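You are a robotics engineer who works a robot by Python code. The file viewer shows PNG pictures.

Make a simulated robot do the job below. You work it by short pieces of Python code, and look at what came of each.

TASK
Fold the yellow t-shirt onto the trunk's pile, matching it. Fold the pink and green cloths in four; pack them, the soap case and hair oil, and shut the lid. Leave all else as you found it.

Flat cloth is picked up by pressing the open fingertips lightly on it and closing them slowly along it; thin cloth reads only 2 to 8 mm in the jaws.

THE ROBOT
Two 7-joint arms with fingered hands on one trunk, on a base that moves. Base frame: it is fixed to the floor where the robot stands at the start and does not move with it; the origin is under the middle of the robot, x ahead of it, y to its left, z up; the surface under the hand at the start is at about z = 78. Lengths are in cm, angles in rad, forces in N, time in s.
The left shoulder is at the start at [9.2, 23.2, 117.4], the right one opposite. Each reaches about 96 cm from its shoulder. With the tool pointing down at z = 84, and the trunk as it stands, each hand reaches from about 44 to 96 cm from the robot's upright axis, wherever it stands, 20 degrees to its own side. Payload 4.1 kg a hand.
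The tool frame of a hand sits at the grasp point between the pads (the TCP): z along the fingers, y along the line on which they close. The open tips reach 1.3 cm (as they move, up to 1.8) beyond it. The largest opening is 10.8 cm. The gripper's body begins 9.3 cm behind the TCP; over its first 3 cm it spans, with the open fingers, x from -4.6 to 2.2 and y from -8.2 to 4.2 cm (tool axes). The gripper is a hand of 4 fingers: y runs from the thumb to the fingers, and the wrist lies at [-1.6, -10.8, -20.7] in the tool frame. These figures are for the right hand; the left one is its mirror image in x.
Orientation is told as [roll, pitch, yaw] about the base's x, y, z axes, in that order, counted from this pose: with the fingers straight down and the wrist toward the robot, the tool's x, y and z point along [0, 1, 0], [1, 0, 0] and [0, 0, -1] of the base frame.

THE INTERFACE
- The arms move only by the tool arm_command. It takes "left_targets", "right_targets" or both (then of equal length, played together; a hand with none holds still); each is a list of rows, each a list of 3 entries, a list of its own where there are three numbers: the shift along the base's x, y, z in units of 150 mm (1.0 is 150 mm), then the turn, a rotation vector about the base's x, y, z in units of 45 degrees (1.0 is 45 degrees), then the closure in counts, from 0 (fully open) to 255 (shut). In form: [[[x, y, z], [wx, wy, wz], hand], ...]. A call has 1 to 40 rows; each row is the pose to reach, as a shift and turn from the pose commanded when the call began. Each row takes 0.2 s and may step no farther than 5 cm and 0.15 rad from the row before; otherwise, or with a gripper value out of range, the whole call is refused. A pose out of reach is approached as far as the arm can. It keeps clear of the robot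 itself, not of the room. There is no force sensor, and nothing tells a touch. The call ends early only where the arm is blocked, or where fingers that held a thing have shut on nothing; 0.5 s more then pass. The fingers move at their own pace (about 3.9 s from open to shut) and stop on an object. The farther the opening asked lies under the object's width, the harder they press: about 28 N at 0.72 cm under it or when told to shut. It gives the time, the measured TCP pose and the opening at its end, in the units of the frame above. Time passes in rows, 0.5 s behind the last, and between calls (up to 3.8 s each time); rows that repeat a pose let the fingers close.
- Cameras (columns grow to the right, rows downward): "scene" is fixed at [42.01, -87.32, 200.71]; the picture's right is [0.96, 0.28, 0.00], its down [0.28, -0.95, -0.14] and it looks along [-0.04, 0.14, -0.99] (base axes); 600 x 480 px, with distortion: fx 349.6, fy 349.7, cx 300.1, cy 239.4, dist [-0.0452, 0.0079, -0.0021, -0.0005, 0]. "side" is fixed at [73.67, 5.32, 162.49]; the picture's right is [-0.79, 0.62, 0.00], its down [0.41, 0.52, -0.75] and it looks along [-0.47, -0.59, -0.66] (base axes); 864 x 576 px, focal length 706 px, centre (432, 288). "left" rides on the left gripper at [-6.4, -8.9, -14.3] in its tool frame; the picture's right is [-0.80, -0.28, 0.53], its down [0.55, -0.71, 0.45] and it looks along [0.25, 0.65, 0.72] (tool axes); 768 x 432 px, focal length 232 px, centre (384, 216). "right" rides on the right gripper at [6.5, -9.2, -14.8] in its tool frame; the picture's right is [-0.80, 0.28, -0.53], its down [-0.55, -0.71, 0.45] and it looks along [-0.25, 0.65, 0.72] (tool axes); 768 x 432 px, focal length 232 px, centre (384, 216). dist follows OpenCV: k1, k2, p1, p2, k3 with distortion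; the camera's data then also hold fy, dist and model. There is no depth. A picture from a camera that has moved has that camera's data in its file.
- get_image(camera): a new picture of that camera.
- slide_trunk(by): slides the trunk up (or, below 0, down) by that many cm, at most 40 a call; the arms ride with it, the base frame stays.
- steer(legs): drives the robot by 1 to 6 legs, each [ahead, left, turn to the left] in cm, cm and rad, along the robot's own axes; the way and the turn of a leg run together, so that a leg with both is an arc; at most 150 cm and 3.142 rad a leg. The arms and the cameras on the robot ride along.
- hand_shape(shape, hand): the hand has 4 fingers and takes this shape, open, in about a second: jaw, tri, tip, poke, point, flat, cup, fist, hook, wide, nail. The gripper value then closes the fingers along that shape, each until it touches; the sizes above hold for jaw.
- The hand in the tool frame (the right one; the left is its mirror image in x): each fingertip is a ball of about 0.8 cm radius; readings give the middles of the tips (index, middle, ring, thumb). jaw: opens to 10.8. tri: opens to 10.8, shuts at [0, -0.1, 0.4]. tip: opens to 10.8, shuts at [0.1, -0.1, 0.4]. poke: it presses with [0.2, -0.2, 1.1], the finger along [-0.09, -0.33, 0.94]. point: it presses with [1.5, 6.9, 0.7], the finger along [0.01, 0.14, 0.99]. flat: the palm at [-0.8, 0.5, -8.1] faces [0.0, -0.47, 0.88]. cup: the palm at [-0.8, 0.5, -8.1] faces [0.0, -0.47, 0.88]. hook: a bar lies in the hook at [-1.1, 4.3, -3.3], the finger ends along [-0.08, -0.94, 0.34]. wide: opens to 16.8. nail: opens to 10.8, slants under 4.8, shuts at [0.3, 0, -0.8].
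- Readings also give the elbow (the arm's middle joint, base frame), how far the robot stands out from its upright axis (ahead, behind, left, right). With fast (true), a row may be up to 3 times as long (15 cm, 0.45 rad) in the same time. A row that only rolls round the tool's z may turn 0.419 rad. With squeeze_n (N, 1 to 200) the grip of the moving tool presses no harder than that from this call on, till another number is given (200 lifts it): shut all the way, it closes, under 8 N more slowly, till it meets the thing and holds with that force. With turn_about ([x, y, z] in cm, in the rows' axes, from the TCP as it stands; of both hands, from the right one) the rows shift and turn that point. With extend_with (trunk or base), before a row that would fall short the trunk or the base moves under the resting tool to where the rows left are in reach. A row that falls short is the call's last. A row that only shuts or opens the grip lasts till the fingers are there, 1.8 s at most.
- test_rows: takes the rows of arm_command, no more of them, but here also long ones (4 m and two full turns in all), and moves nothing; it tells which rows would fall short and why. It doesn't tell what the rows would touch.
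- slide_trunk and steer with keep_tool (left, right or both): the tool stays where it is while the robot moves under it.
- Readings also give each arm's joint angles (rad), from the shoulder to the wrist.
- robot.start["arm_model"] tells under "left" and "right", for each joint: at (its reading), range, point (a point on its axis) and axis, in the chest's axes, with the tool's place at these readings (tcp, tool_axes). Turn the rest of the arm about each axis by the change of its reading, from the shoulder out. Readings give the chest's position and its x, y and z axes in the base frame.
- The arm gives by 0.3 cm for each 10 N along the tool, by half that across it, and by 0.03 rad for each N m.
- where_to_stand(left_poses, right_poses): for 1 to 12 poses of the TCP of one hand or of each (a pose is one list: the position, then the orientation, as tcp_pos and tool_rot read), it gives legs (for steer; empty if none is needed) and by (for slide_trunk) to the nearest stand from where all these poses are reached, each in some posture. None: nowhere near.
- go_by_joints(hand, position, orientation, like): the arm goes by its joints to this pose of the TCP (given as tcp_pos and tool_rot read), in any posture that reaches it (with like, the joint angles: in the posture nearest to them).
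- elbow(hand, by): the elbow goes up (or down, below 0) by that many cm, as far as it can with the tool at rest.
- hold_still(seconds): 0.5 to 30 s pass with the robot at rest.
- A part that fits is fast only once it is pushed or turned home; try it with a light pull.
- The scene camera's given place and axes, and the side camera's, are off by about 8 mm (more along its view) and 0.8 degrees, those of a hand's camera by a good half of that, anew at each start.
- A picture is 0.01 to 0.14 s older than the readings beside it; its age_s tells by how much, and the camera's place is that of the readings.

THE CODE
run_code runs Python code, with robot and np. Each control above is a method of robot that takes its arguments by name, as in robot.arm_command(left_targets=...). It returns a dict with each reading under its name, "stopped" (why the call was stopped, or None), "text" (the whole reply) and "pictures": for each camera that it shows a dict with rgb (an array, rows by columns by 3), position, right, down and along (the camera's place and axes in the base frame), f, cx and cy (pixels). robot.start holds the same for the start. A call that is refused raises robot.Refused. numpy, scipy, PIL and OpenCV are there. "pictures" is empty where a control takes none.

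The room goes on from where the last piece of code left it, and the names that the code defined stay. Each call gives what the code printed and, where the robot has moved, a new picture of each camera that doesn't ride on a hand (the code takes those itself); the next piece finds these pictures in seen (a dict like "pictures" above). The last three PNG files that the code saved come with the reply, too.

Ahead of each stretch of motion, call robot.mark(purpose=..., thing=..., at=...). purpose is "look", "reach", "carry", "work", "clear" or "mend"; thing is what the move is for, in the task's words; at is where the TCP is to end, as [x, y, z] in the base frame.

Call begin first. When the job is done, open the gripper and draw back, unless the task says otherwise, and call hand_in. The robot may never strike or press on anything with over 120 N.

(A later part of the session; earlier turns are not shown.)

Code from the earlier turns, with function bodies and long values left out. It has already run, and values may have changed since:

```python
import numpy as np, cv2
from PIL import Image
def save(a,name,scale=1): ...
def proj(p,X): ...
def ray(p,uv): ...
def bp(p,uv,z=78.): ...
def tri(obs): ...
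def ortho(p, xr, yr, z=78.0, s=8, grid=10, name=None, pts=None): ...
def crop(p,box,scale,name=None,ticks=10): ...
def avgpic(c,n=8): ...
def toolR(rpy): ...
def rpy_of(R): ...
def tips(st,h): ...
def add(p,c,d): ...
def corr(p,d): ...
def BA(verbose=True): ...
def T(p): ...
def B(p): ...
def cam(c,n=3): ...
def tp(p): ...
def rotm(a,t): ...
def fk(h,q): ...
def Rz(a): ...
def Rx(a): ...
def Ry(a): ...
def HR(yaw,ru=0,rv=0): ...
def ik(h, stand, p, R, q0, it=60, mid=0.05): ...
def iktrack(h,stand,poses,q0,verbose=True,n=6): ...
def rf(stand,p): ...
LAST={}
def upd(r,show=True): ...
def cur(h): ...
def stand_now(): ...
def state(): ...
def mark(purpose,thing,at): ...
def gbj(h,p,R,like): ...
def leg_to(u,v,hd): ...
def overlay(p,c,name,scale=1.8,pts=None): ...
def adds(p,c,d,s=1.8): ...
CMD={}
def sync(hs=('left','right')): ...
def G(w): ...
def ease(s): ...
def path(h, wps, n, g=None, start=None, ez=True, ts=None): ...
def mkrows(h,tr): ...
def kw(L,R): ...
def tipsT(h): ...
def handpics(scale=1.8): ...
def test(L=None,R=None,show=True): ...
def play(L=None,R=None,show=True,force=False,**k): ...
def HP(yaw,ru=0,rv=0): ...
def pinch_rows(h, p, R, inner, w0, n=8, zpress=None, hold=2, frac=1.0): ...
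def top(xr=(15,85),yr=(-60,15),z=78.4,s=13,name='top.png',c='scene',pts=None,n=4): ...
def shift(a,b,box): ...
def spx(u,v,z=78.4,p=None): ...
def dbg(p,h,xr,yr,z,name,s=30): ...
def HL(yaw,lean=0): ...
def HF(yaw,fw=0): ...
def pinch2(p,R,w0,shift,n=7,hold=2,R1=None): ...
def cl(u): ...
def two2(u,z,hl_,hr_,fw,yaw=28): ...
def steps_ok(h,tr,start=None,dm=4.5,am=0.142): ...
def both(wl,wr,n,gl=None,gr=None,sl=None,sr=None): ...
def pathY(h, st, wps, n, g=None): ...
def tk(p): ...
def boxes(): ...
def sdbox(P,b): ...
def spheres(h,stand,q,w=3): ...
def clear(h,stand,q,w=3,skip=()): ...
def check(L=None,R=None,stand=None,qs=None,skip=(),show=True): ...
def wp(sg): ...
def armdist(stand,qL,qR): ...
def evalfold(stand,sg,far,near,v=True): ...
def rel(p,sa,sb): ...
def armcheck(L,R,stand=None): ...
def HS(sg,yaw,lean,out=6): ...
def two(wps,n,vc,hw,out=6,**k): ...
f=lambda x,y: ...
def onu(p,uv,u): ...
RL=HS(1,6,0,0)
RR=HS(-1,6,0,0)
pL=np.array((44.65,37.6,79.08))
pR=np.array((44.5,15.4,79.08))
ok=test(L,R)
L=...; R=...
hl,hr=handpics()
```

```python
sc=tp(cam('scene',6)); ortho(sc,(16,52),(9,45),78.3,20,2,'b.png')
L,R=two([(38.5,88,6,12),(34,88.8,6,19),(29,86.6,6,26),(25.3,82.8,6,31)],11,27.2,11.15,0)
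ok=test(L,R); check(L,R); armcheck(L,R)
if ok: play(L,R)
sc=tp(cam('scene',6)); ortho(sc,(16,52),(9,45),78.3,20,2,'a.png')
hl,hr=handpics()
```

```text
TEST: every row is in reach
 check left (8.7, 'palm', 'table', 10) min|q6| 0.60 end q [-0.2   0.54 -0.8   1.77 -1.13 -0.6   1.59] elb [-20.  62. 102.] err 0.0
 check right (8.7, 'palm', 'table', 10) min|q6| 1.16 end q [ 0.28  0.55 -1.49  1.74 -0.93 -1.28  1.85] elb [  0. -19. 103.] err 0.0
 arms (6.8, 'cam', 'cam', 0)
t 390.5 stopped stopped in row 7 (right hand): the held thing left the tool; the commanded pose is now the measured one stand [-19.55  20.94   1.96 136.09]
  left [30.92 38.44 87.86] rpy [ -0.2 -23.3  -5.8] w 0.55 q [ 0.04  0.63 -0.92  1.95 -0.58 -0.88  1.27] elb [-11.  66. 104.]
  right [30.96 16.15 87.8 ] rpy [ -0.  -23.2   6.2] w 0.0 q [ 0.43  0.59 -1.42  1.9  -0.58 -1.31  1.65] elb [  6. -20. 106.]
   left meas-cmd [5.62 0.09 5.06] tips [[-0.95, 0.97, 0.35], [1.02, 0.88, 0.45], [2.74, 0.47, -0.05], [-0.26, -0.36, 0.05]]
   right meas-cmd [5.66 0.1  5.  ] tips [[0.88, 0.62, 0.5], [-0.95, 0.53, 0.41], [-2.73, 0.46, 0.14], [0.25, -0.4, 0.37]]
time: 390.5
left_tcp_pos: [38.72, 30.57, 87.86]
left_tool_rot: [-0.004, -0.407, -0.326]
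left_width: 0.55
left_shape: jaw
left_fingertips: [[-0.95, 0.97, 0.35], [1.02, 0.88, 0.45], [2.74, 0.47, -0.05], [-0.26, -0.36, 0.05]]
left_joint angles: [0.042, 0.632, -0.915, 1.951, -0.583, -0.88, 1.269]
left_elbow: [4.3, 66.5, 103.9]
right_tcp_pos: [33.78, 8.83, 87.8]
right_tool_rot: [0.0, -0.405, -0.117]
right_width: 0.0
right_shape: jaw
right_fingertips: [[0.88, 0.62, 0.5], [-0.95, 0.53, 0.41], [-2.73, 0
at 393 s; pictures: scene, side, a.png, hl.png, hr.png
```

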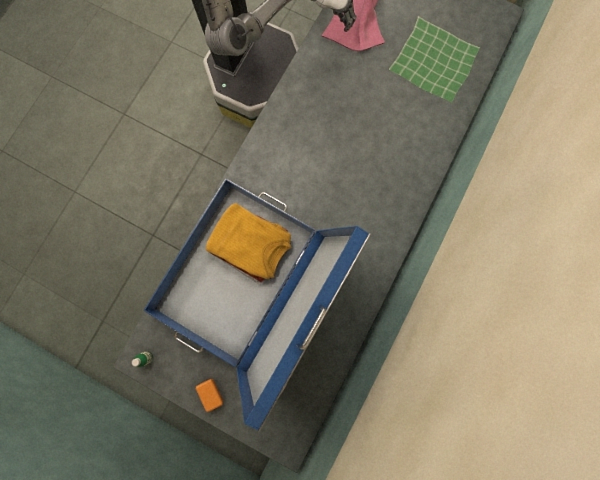

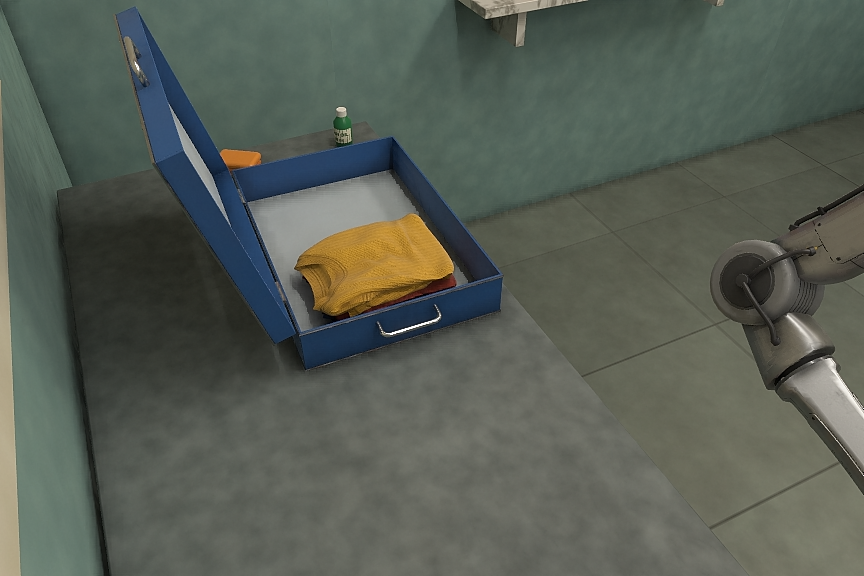

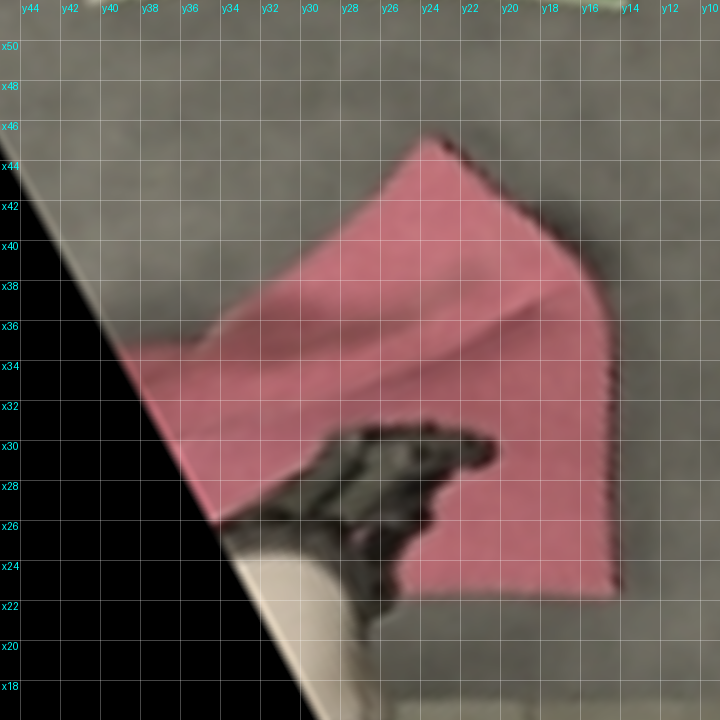

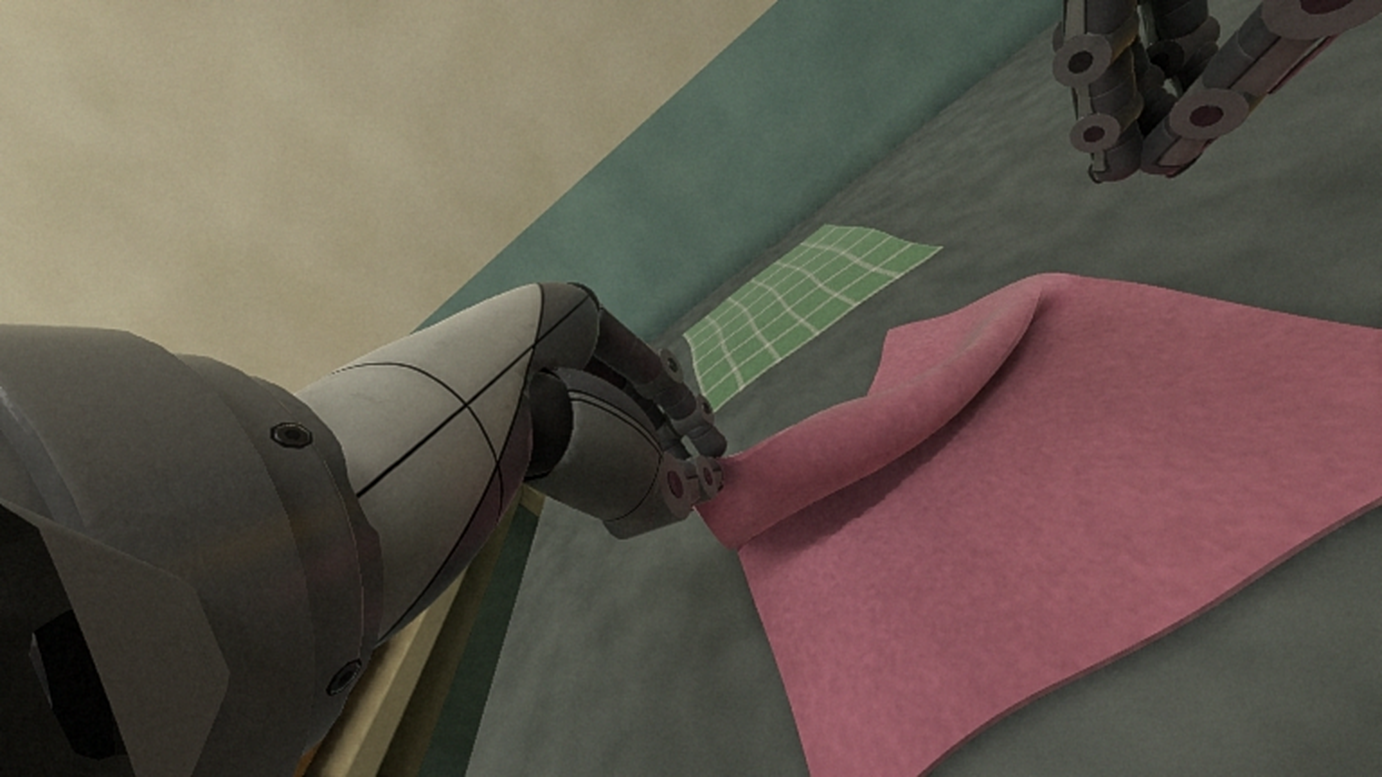

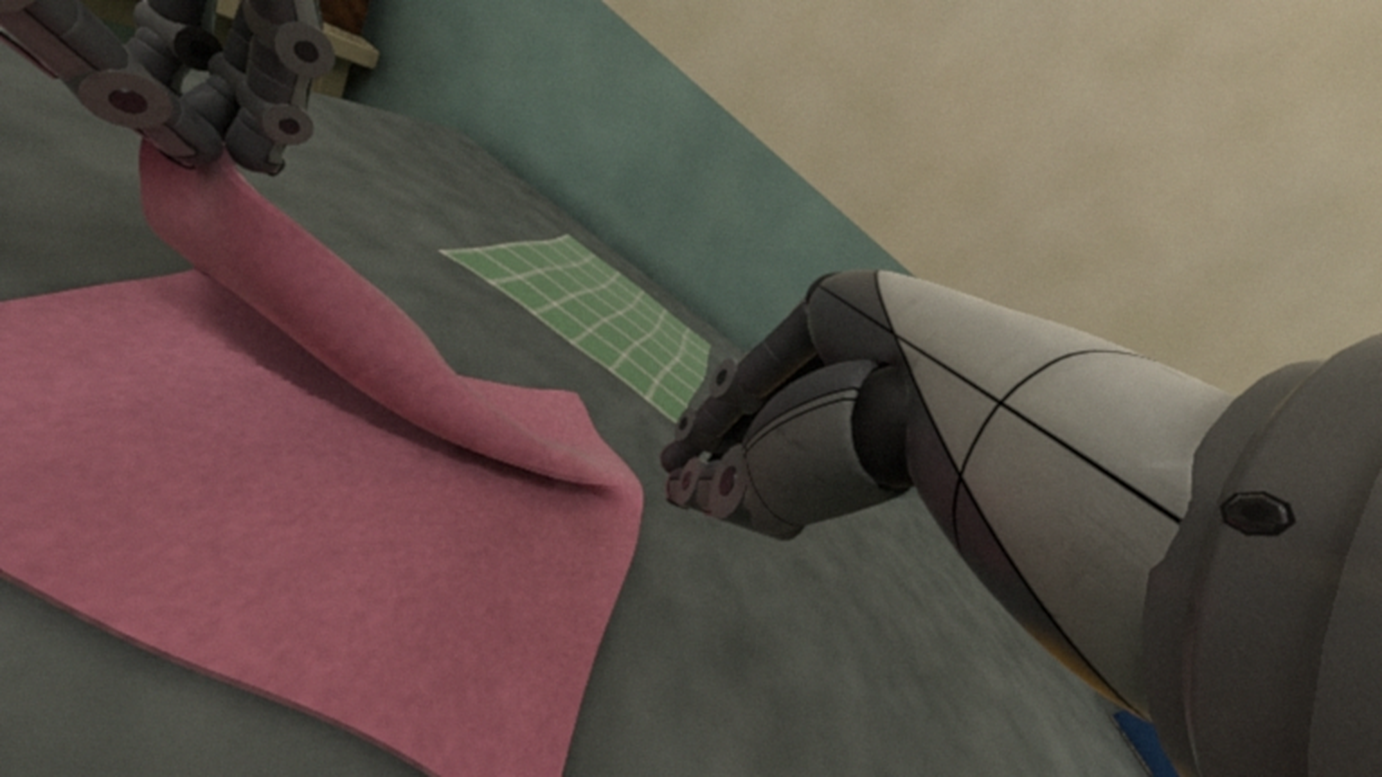

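```python
sync()
print(bp(hr,f(0,572),78.3),bp(hl,f(810,776),78.3),bp(hl,f(920,776),78.3),bp(hr,f(562,776),78.3),bp(hr,f(0,302),78.3))
mark('mend','pink cloth: lay it flat again',(46.6,38,80))
L,R=both([((38,38.3,88),HS(1,6,12,0)),((44,38.2,84.3),HS(1,6,3,0)),((46.8,38.1,80.2),RL)],[((40,16,88),HS(-1,6,9,0)),((45.5,16.2,85),RR)],12,gr=G(4))
ok=test(L,R); armcheck(L,R)
if ok: play(L,R)
sc=tp(cam('scene',6)); ortho(sc,(16,56),(9,45),78.3,20,2,'a.png')
hl,hr=handpics()
```

```text
[22.07 31.52 78.3 ] [23.16 41.42 78.3 ] [21.76 37.45 78.3 ] [23.94 14.09 78.3 ] [28.25 41.18 78.3 ]
TEST: every row is in reach
 arms (7.1, 'cam', 'cam', 8)
t 396.1 stopped None stand [-19.55  20.94   1.96 136.08]
  left [46.8  38.04 80.21] rpy [ 0.1  0.1 -6.2] w 0.55 q [ 0.55  0.49 -0.99  1.41  0.21 -0.91  0.97] elb [  8.  60. 108.]
  right [45.52 16.19 84.95] rpy [-0.1 -0.1  6.1] w 3.78 q [ 0.75  0.52 -1.29  1.56  0.22 -1.11  1.36] elb [ 16. -15. 112.]
   left meas-cmd [-0.   -0.06  0.01] tips [[-0.95, 0.97, 0.35], [1.02, 0.94, 0.39], [2.74, 0.47, -0.05], [-0.26, -0.36, 0.05]]
   right meas-cmd [ 0.02 -0.01 -0.05] tips [[0.86, 2.67, 0.36], [-0.89, 2.7, 0.42], [-2.75, 2.85, 0.02], [-0.26, -2.79, 0.36]]
at 396 s; pictures: scene, side, a.png, hl.png, hr.png
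```

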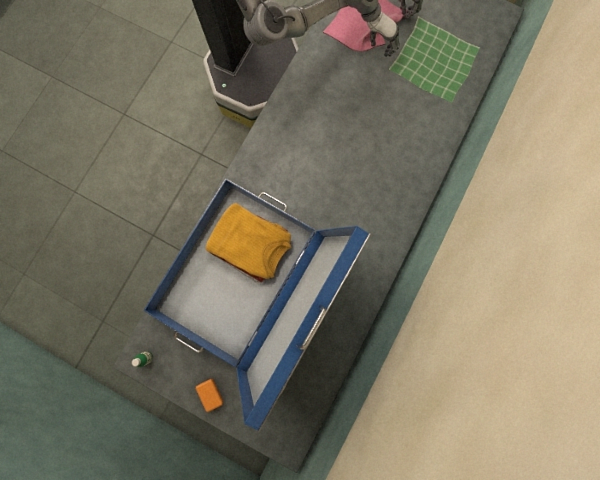

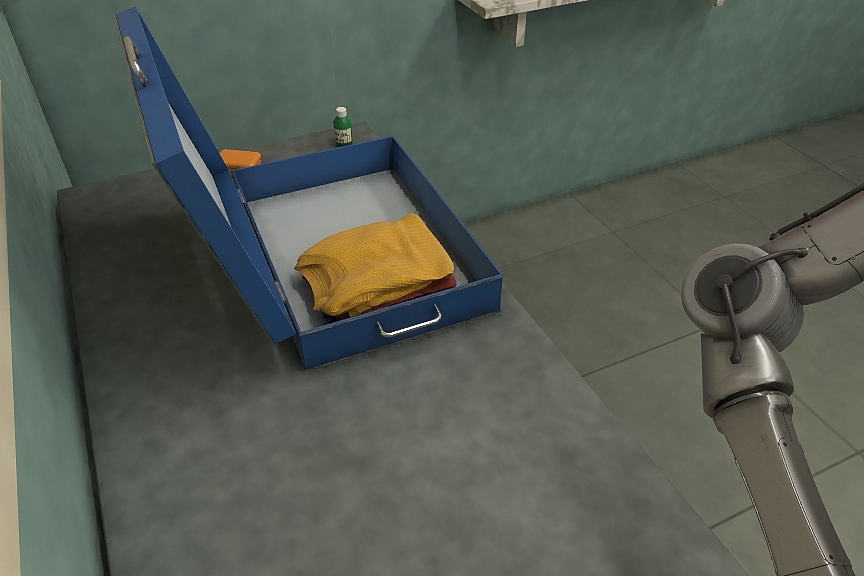

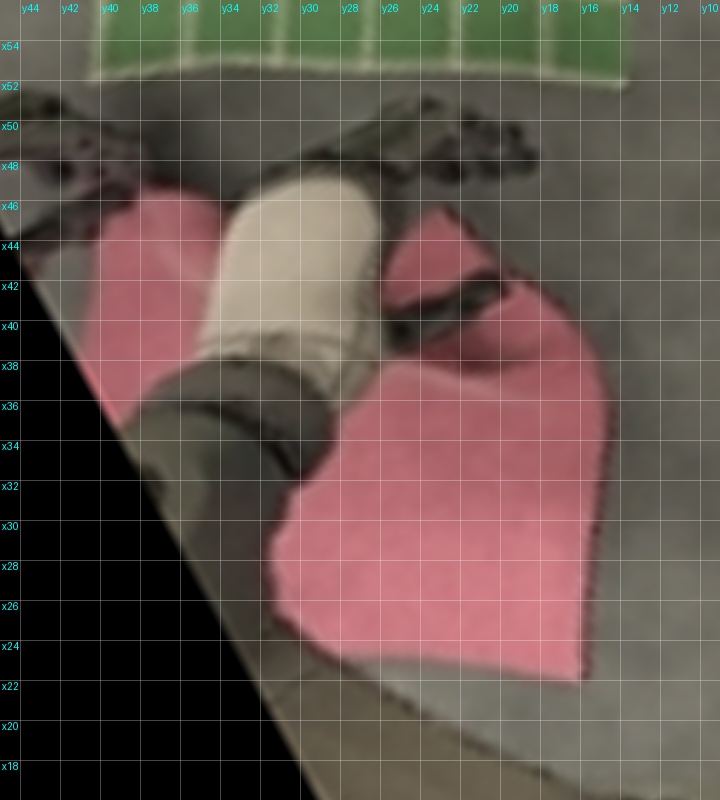

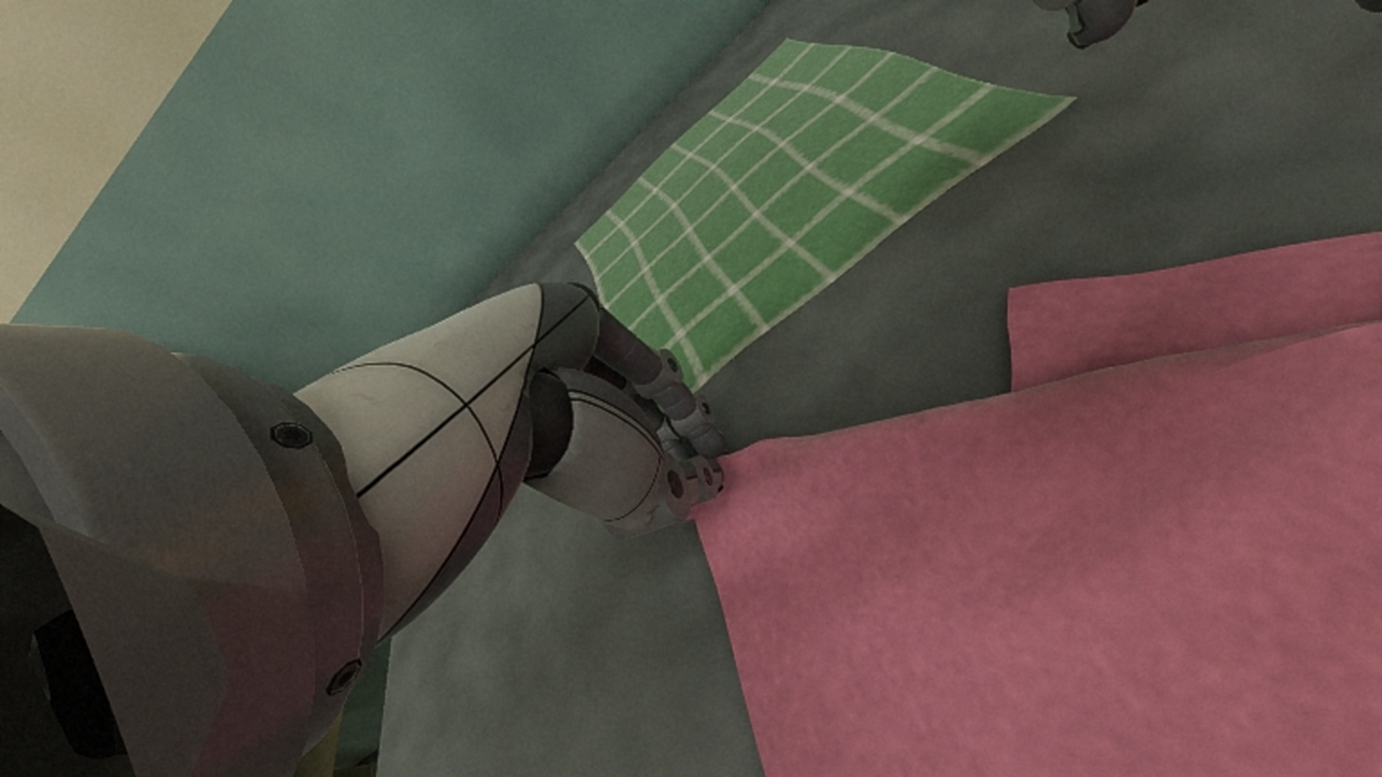

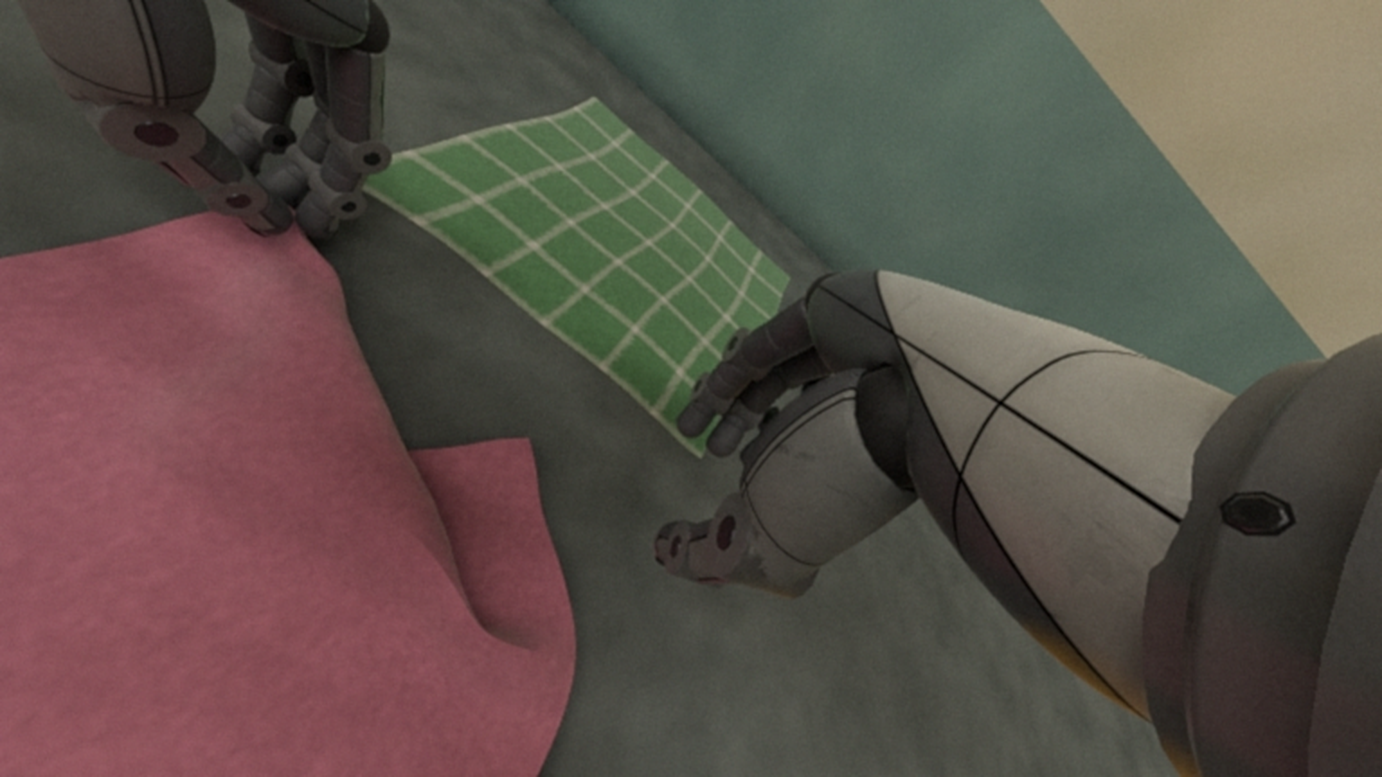

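```python
print(tri([(hl,f(1008,288)),(hr,f(529,437))]),bp(hl,f(1008,288),78.35),bp(hr,f(529,437),78.35))
ortho(hr,(28,52),(10,44),78.35,28,2,'a.png'); ortho(hl,(28,52),(10,46),78.35,28,2,'b.png')
```

```text
(array([46.03, 22.95, 78.13]), [0.0027580997678540776, 0.002758099767856824]) [45.91 23.06 78.35] [45.93 22.94 78.35]
at 396 s; pictures: a.png, b.png
```

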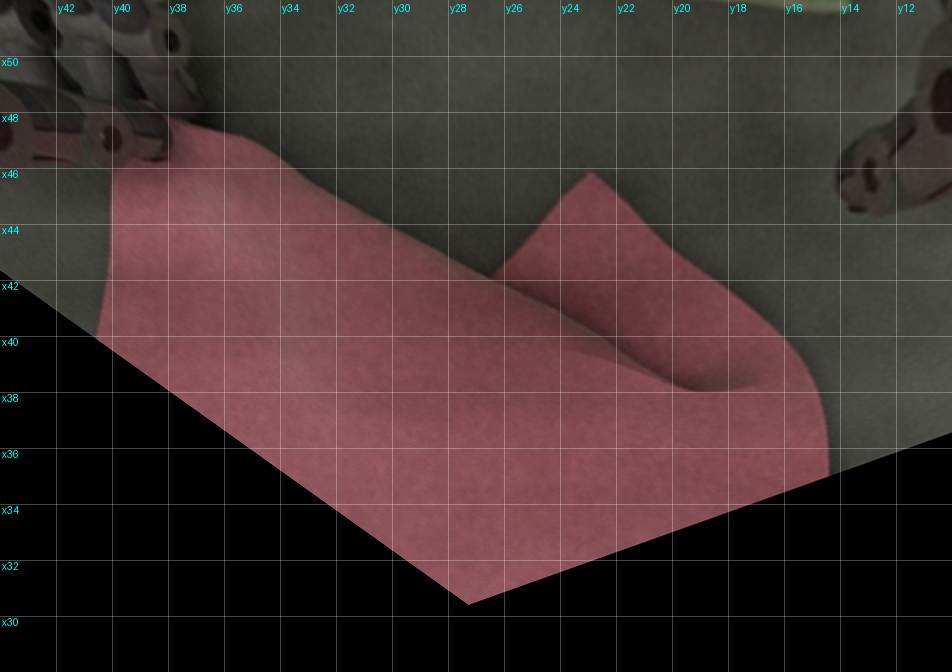

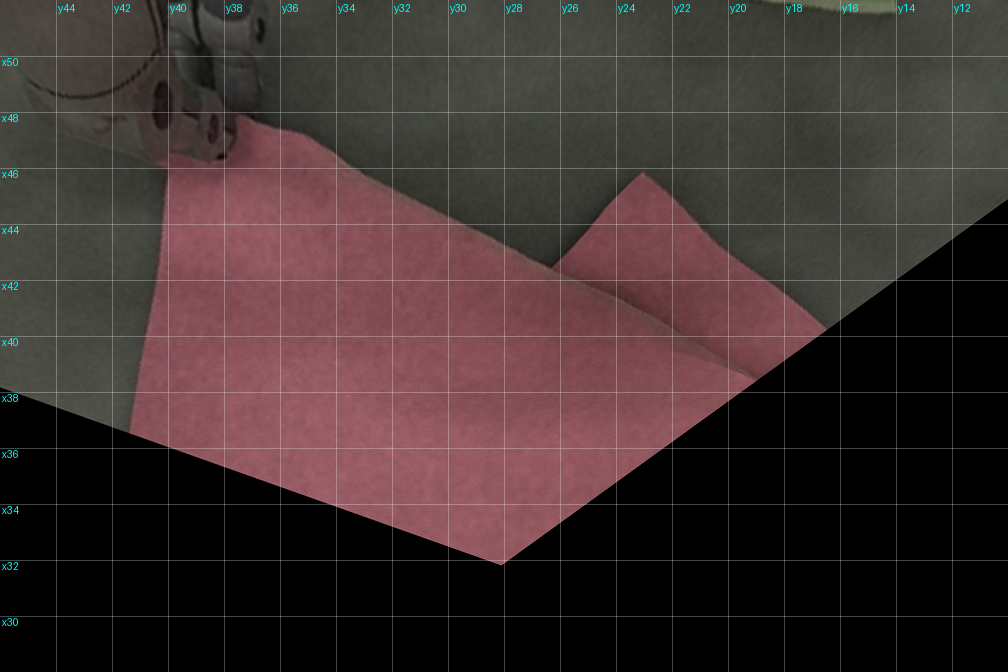

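```python
mark('mend','pink cloth: slide the far right corner out',(46,16.2,79.2))
p0=np.array((42.1,21.95,79.2))
L,R=both([((46.8,38.1,79.4),RL)],[((43.2,20.6,83.5),HL(36,0)),(p0+[0,0,1.6],HL(48,0)),(p0,HL(48,0))],9,gr=G(4))
_,R2=both(None,[((44.7,19.4,79.2),HL(25,0)),((46.0,16.1,79.2),HL(1,0))],10,gr=G(4),sr=R[-1][:2])
R+=R2; L+=[L[-1]]*len(R2)
ok=test(L,R); armcheck(L,R)
if ok: play(L,R)
sc=tp(cam('scene',6)); ortho(sc,(16,56),(9,45),78.3,20,2,'a.png')
hl,hr=handpics()
```

```text
TEST: every row is in reach
 arms (5.4, 'cam', 'cam', 17)
t 400.5 stopped None stand [-19.55  20.94   1.96 136.1 ]
  left [46.85 38.09 79.63] rpy [ 0.1  0.  -6.2] w 0.59 q [ 0.55  0.48 -0.99  1.38  0.2  -0.89  0.97] elb [  8.  59. 107.]
  right [46.04 16.26 79.45] rpy [ 0.  -0.2  1.3] w 3.97 q [ 0.66  0.39 -1.22  1.35  0.11 -1.04  1.37] elb [ 14. -11. 108.]
   left meas-cmd [ 0.05 -0.01  0.23] tips [[-0.95, 0.97, 0.35], [0.99, 0.84, 0.4], [2.74, 0.47, -0.05], [-0.26, -0.36, 0.05]]
   right meas-cmd [0.04 0.16 0.25] tips [[0.86, 2.74, 0.49], [-0.89, 2.7, 0.42], [-2.75, 2.85, 0.02], [-0.23, -2.83, 0.32]]
at 400 s; pictures: scene, side, a.png, hl.png, hr.png
```

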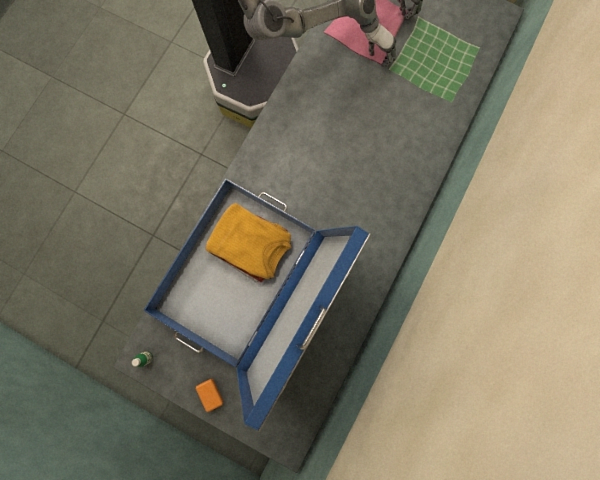

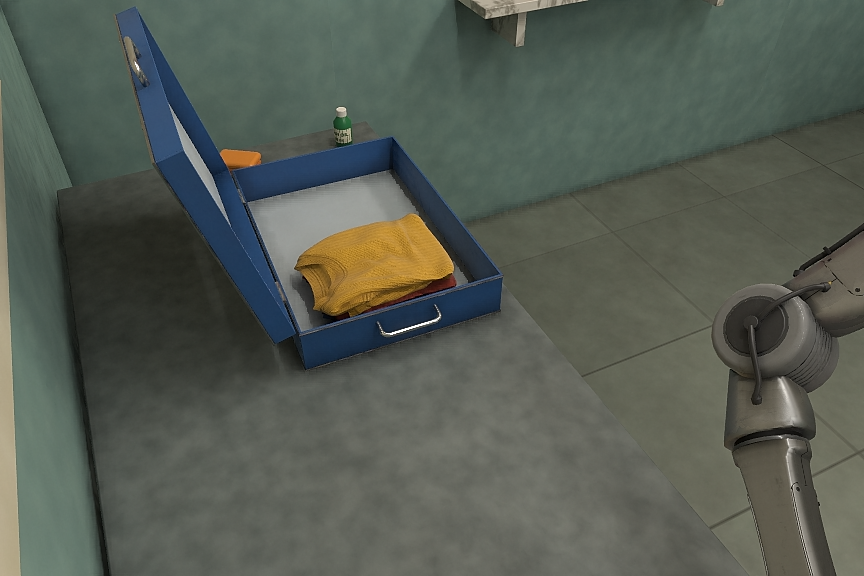

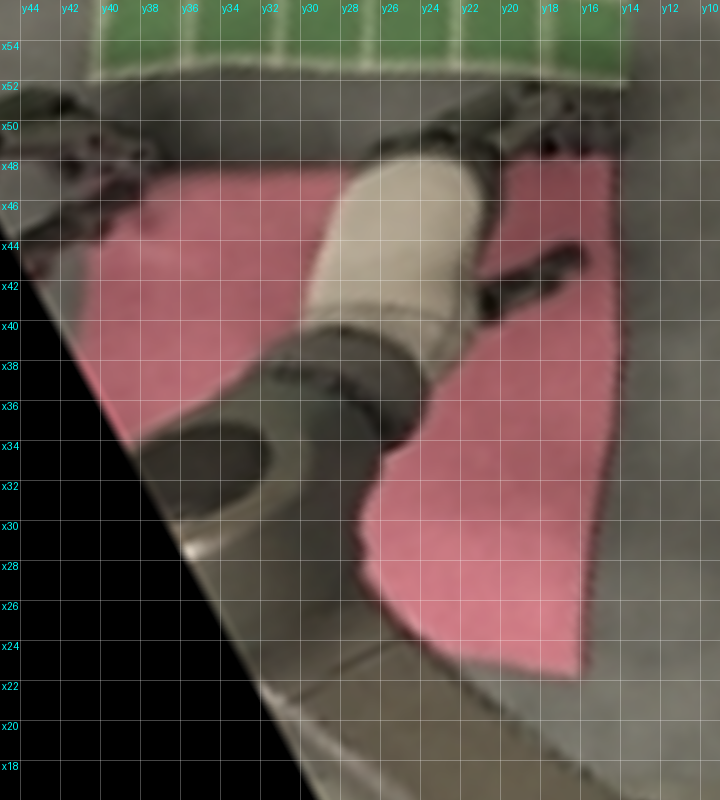

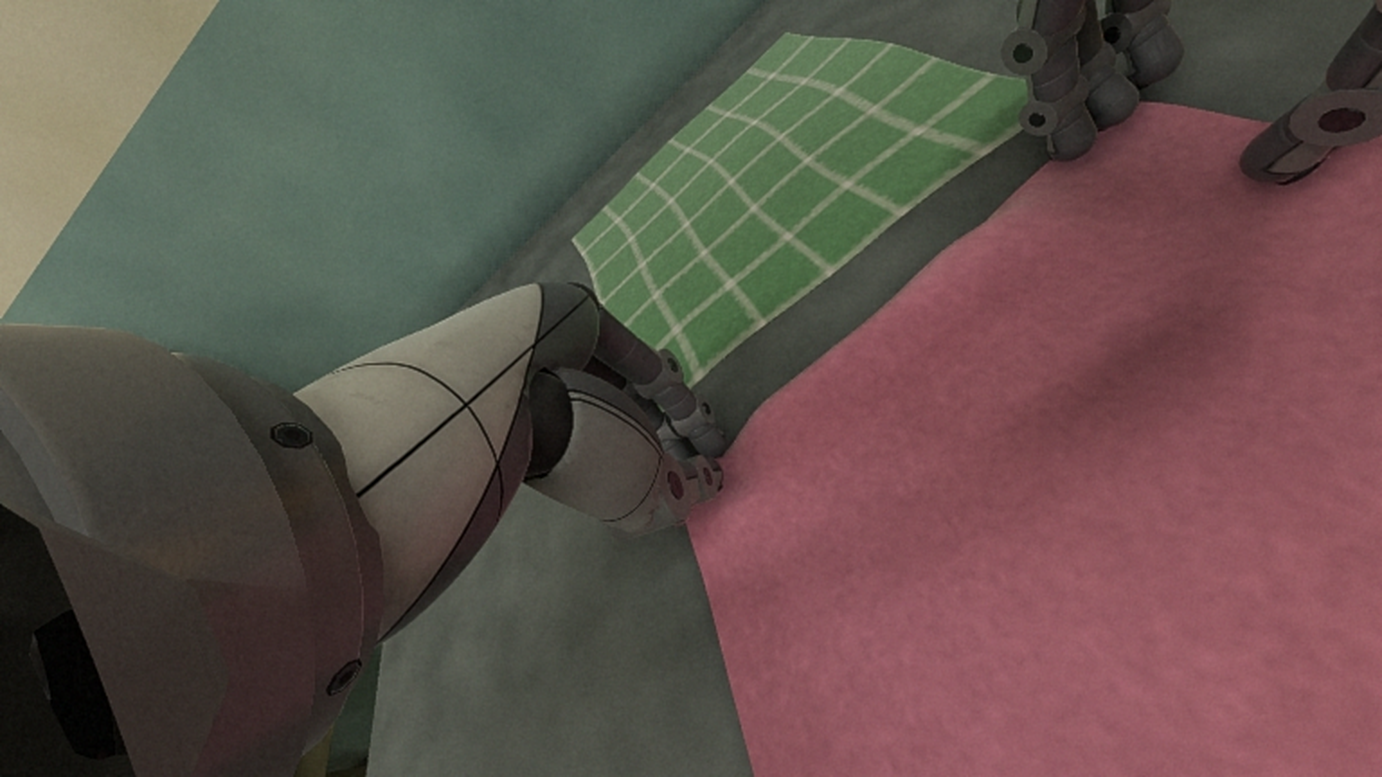

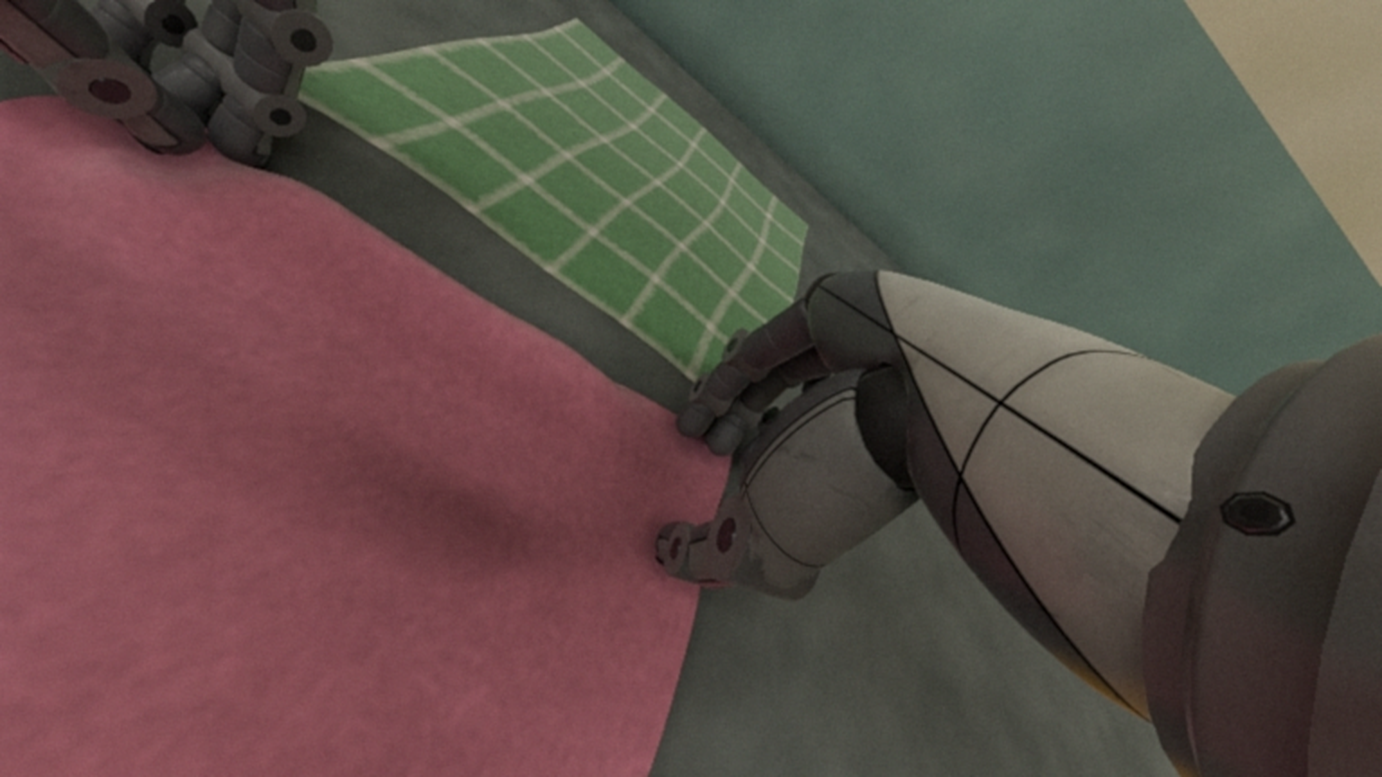

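```python
mark('mend','pink cloth: deeper bite at the far left corner',(47,38,79.2))
L,_=both([((47.4,38.1,79.7),RL)],None,3,gl=lambda x:G(1.8*x))
L2,_=both([((47.6,38.0,81.6),RL)],None,4,gl=G(4),sl=L[-1][:2])
play(L+L2,None)
hl,hr=handpics()
dbg(hl,'left',(38,54),(28,44),78.35,'a.png',36); dbg(hr,'right',(38,54),(10,26),78.35,'b.png',36)
Image.fromarray(np.concatenate([np.array(Image.open('a.png')),np.array(Image.open('b.png'))],1)).save('c.png')
save(hl['rgb'],'hl.png',1.8); save(hr['rgb'],'hr.png',1.8)
```

```text
t 402.3 stopped None stand [-19.55  20.94   1.96 136.1 ]
  left [47.63 38.01 81.59] rpy [ 0.1  0.  -6.2] w 3.99 q [ 0.57  0.5  -0.98  1.42  0.23 -0.93  0.96] elb [  9.  60. 108.]
  right [46.1  16.18 79.4 ] rpy [-0.2 -0.2  1.2] w 2.69 q [ 0.66  0.39 -1.22  1.35  0.11 -1.04  1.37] elb [ 14. -11. 108.]
   left meas-cmd [ 0.03  0.01 -0.01] tips [[-0.86, 2.73, 0.47], [1.02, 2.76, 0.42], [2.78, 2.79, -0.02], [0.11, -2.76, 0.34]]
at 402 s; pictures: scene, side, c.png, hl.png, hr.png
```

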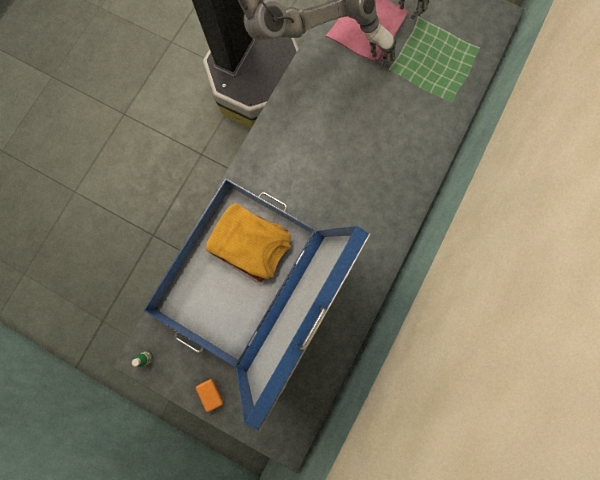

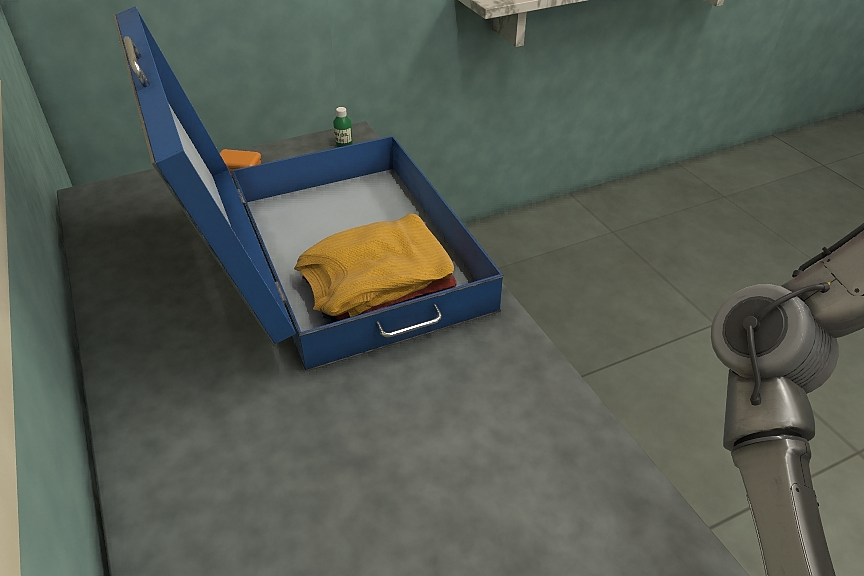

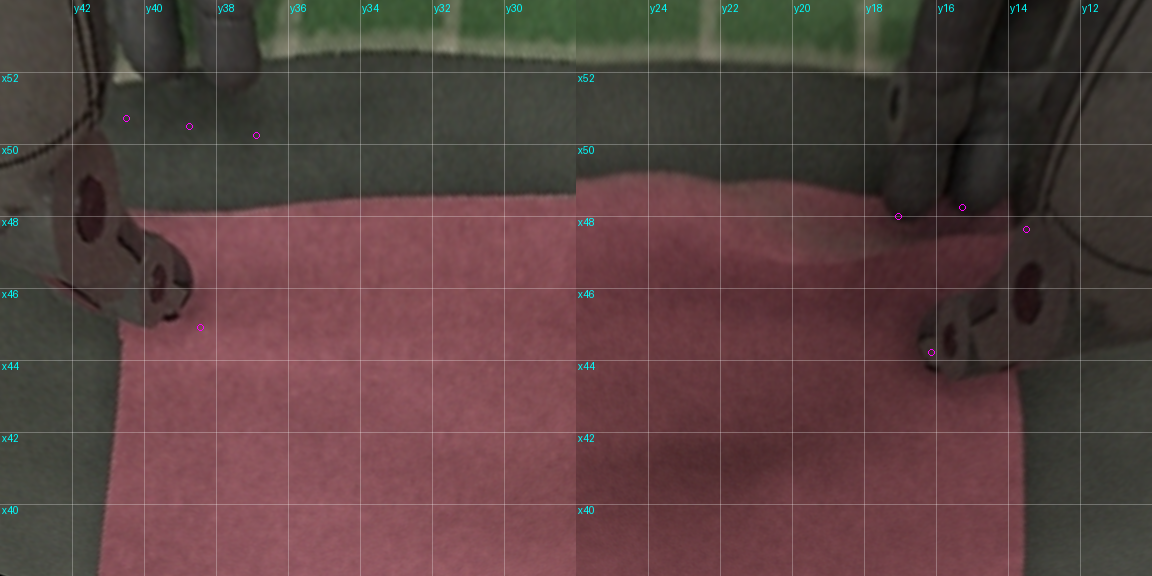

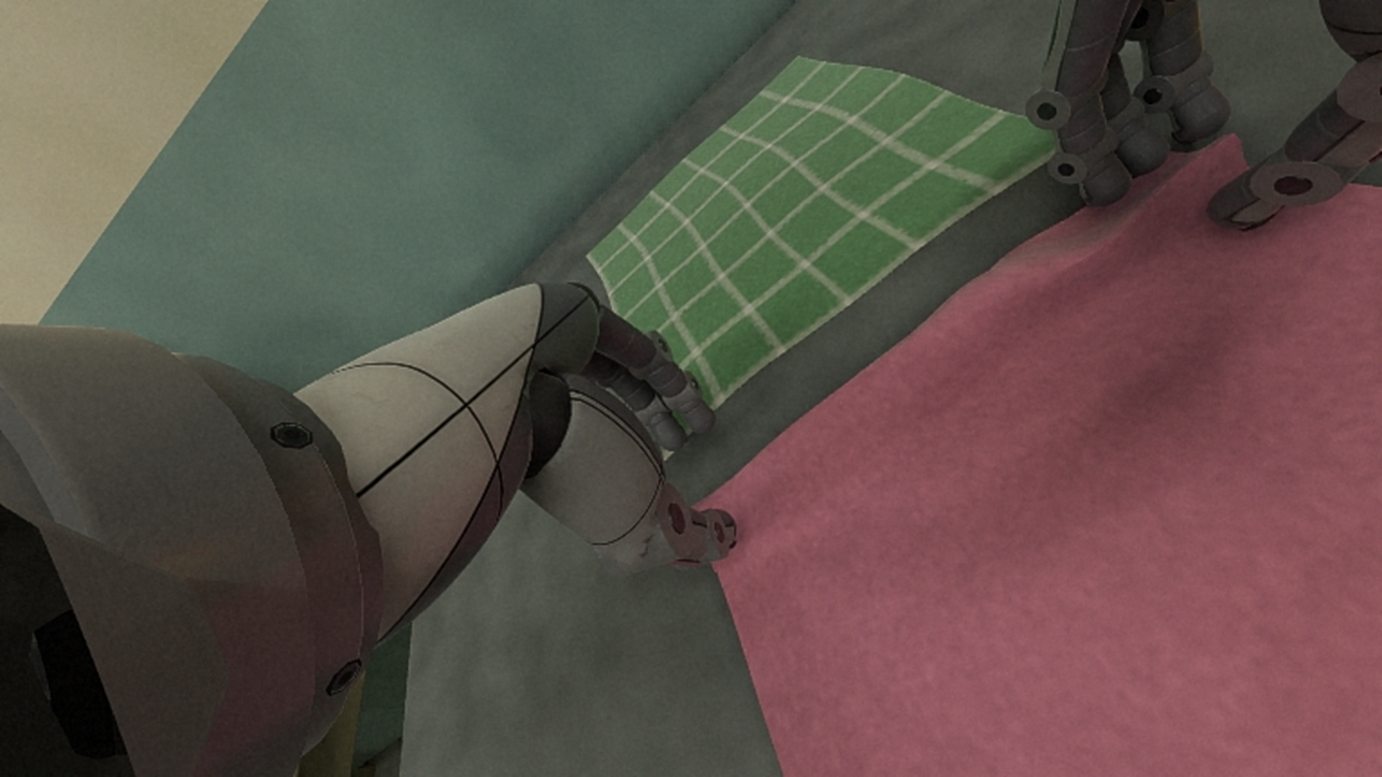

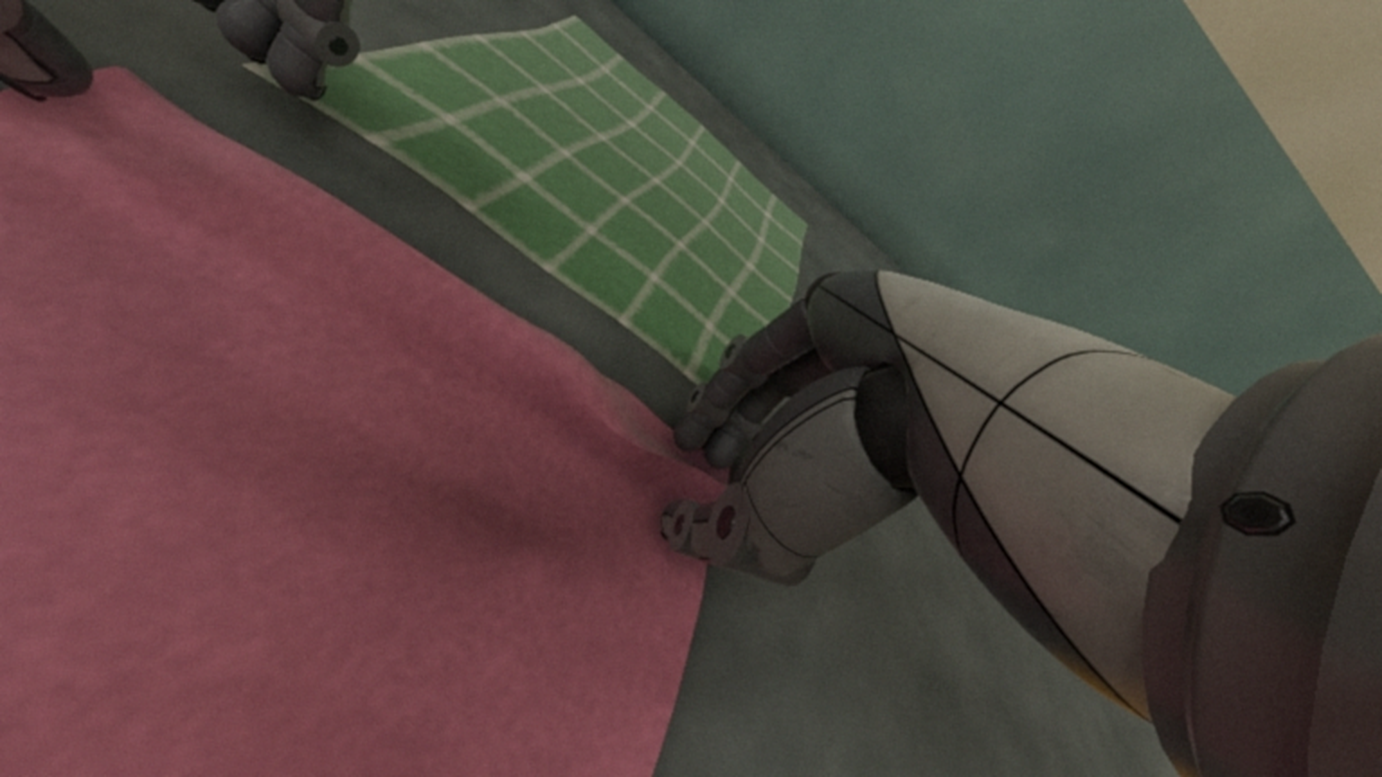

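```python
pL=np.array((44.4,37.9,79.2)); pR,RR=CMD['right']
L,_=both([(pL+[.6,0,1.6],RL),(pL,RL)],None,6,gl=G(4)); R=[(pR,RR,G(2.7))]*len(L)
L+=pinch2(pL,RL,4,-1.5,n=10); R+=[(pR,RR,G(2.7))]*3+pinch2(pR,RR,2.7,-1.2,n=7)
r=play(L,R,squeeze_n=16)
print(tipsT('left'),tipsT('right'))
hl,hr=handpics()
```

```text
t 406.9 stopped None stand [-19.55  20.94   1.96 136.12]
  left [43.07 37.93 79.56] rpy [ 0.1 -0.3 -6.2] w 1.28 q [ 0.47  0.52 -0.99  1.5   0.13 -0.93  1.01] elb [  6.  61. 106.]
  right [44.92 16.09 79.36] rpy [-0.1 -0.3  1.1] w 0.92 q [ 0.64  0.4  -1.22  1.38  0.09 -1.06  1.38] elb [ 13. -12. 108.]
   left meas-cmd [ 0.16 -0.12  0.36] tips [[-0.81, 1.29, 0.36], [1.04, 1.53, 0.4], [2.78, 0.99, 0.02], [-0.07, -0.76, 0.08]]
   right meas-cmd [0.12 0.02 0.16] tips [[0.92, 1.18, 0.36], [-0.94, 1.04, 0.39], [-2.72, 0.71, -0.01], [0.19, -0.53, -0.01]]
[[44.27 36.99 79.2 ]
 [44.7  38.8  79.17]
 [44.35 40.59 79.55]
 [42.31 37.94 79.48]] [[46.08 17.04 79.  ]
 [45.98 15.17 78.98]
 [45.68 13.39 79.38]
 [44.39 16.27 79.37]]
at 407 s; pictures: scene, side, hl.png, hr.png
```

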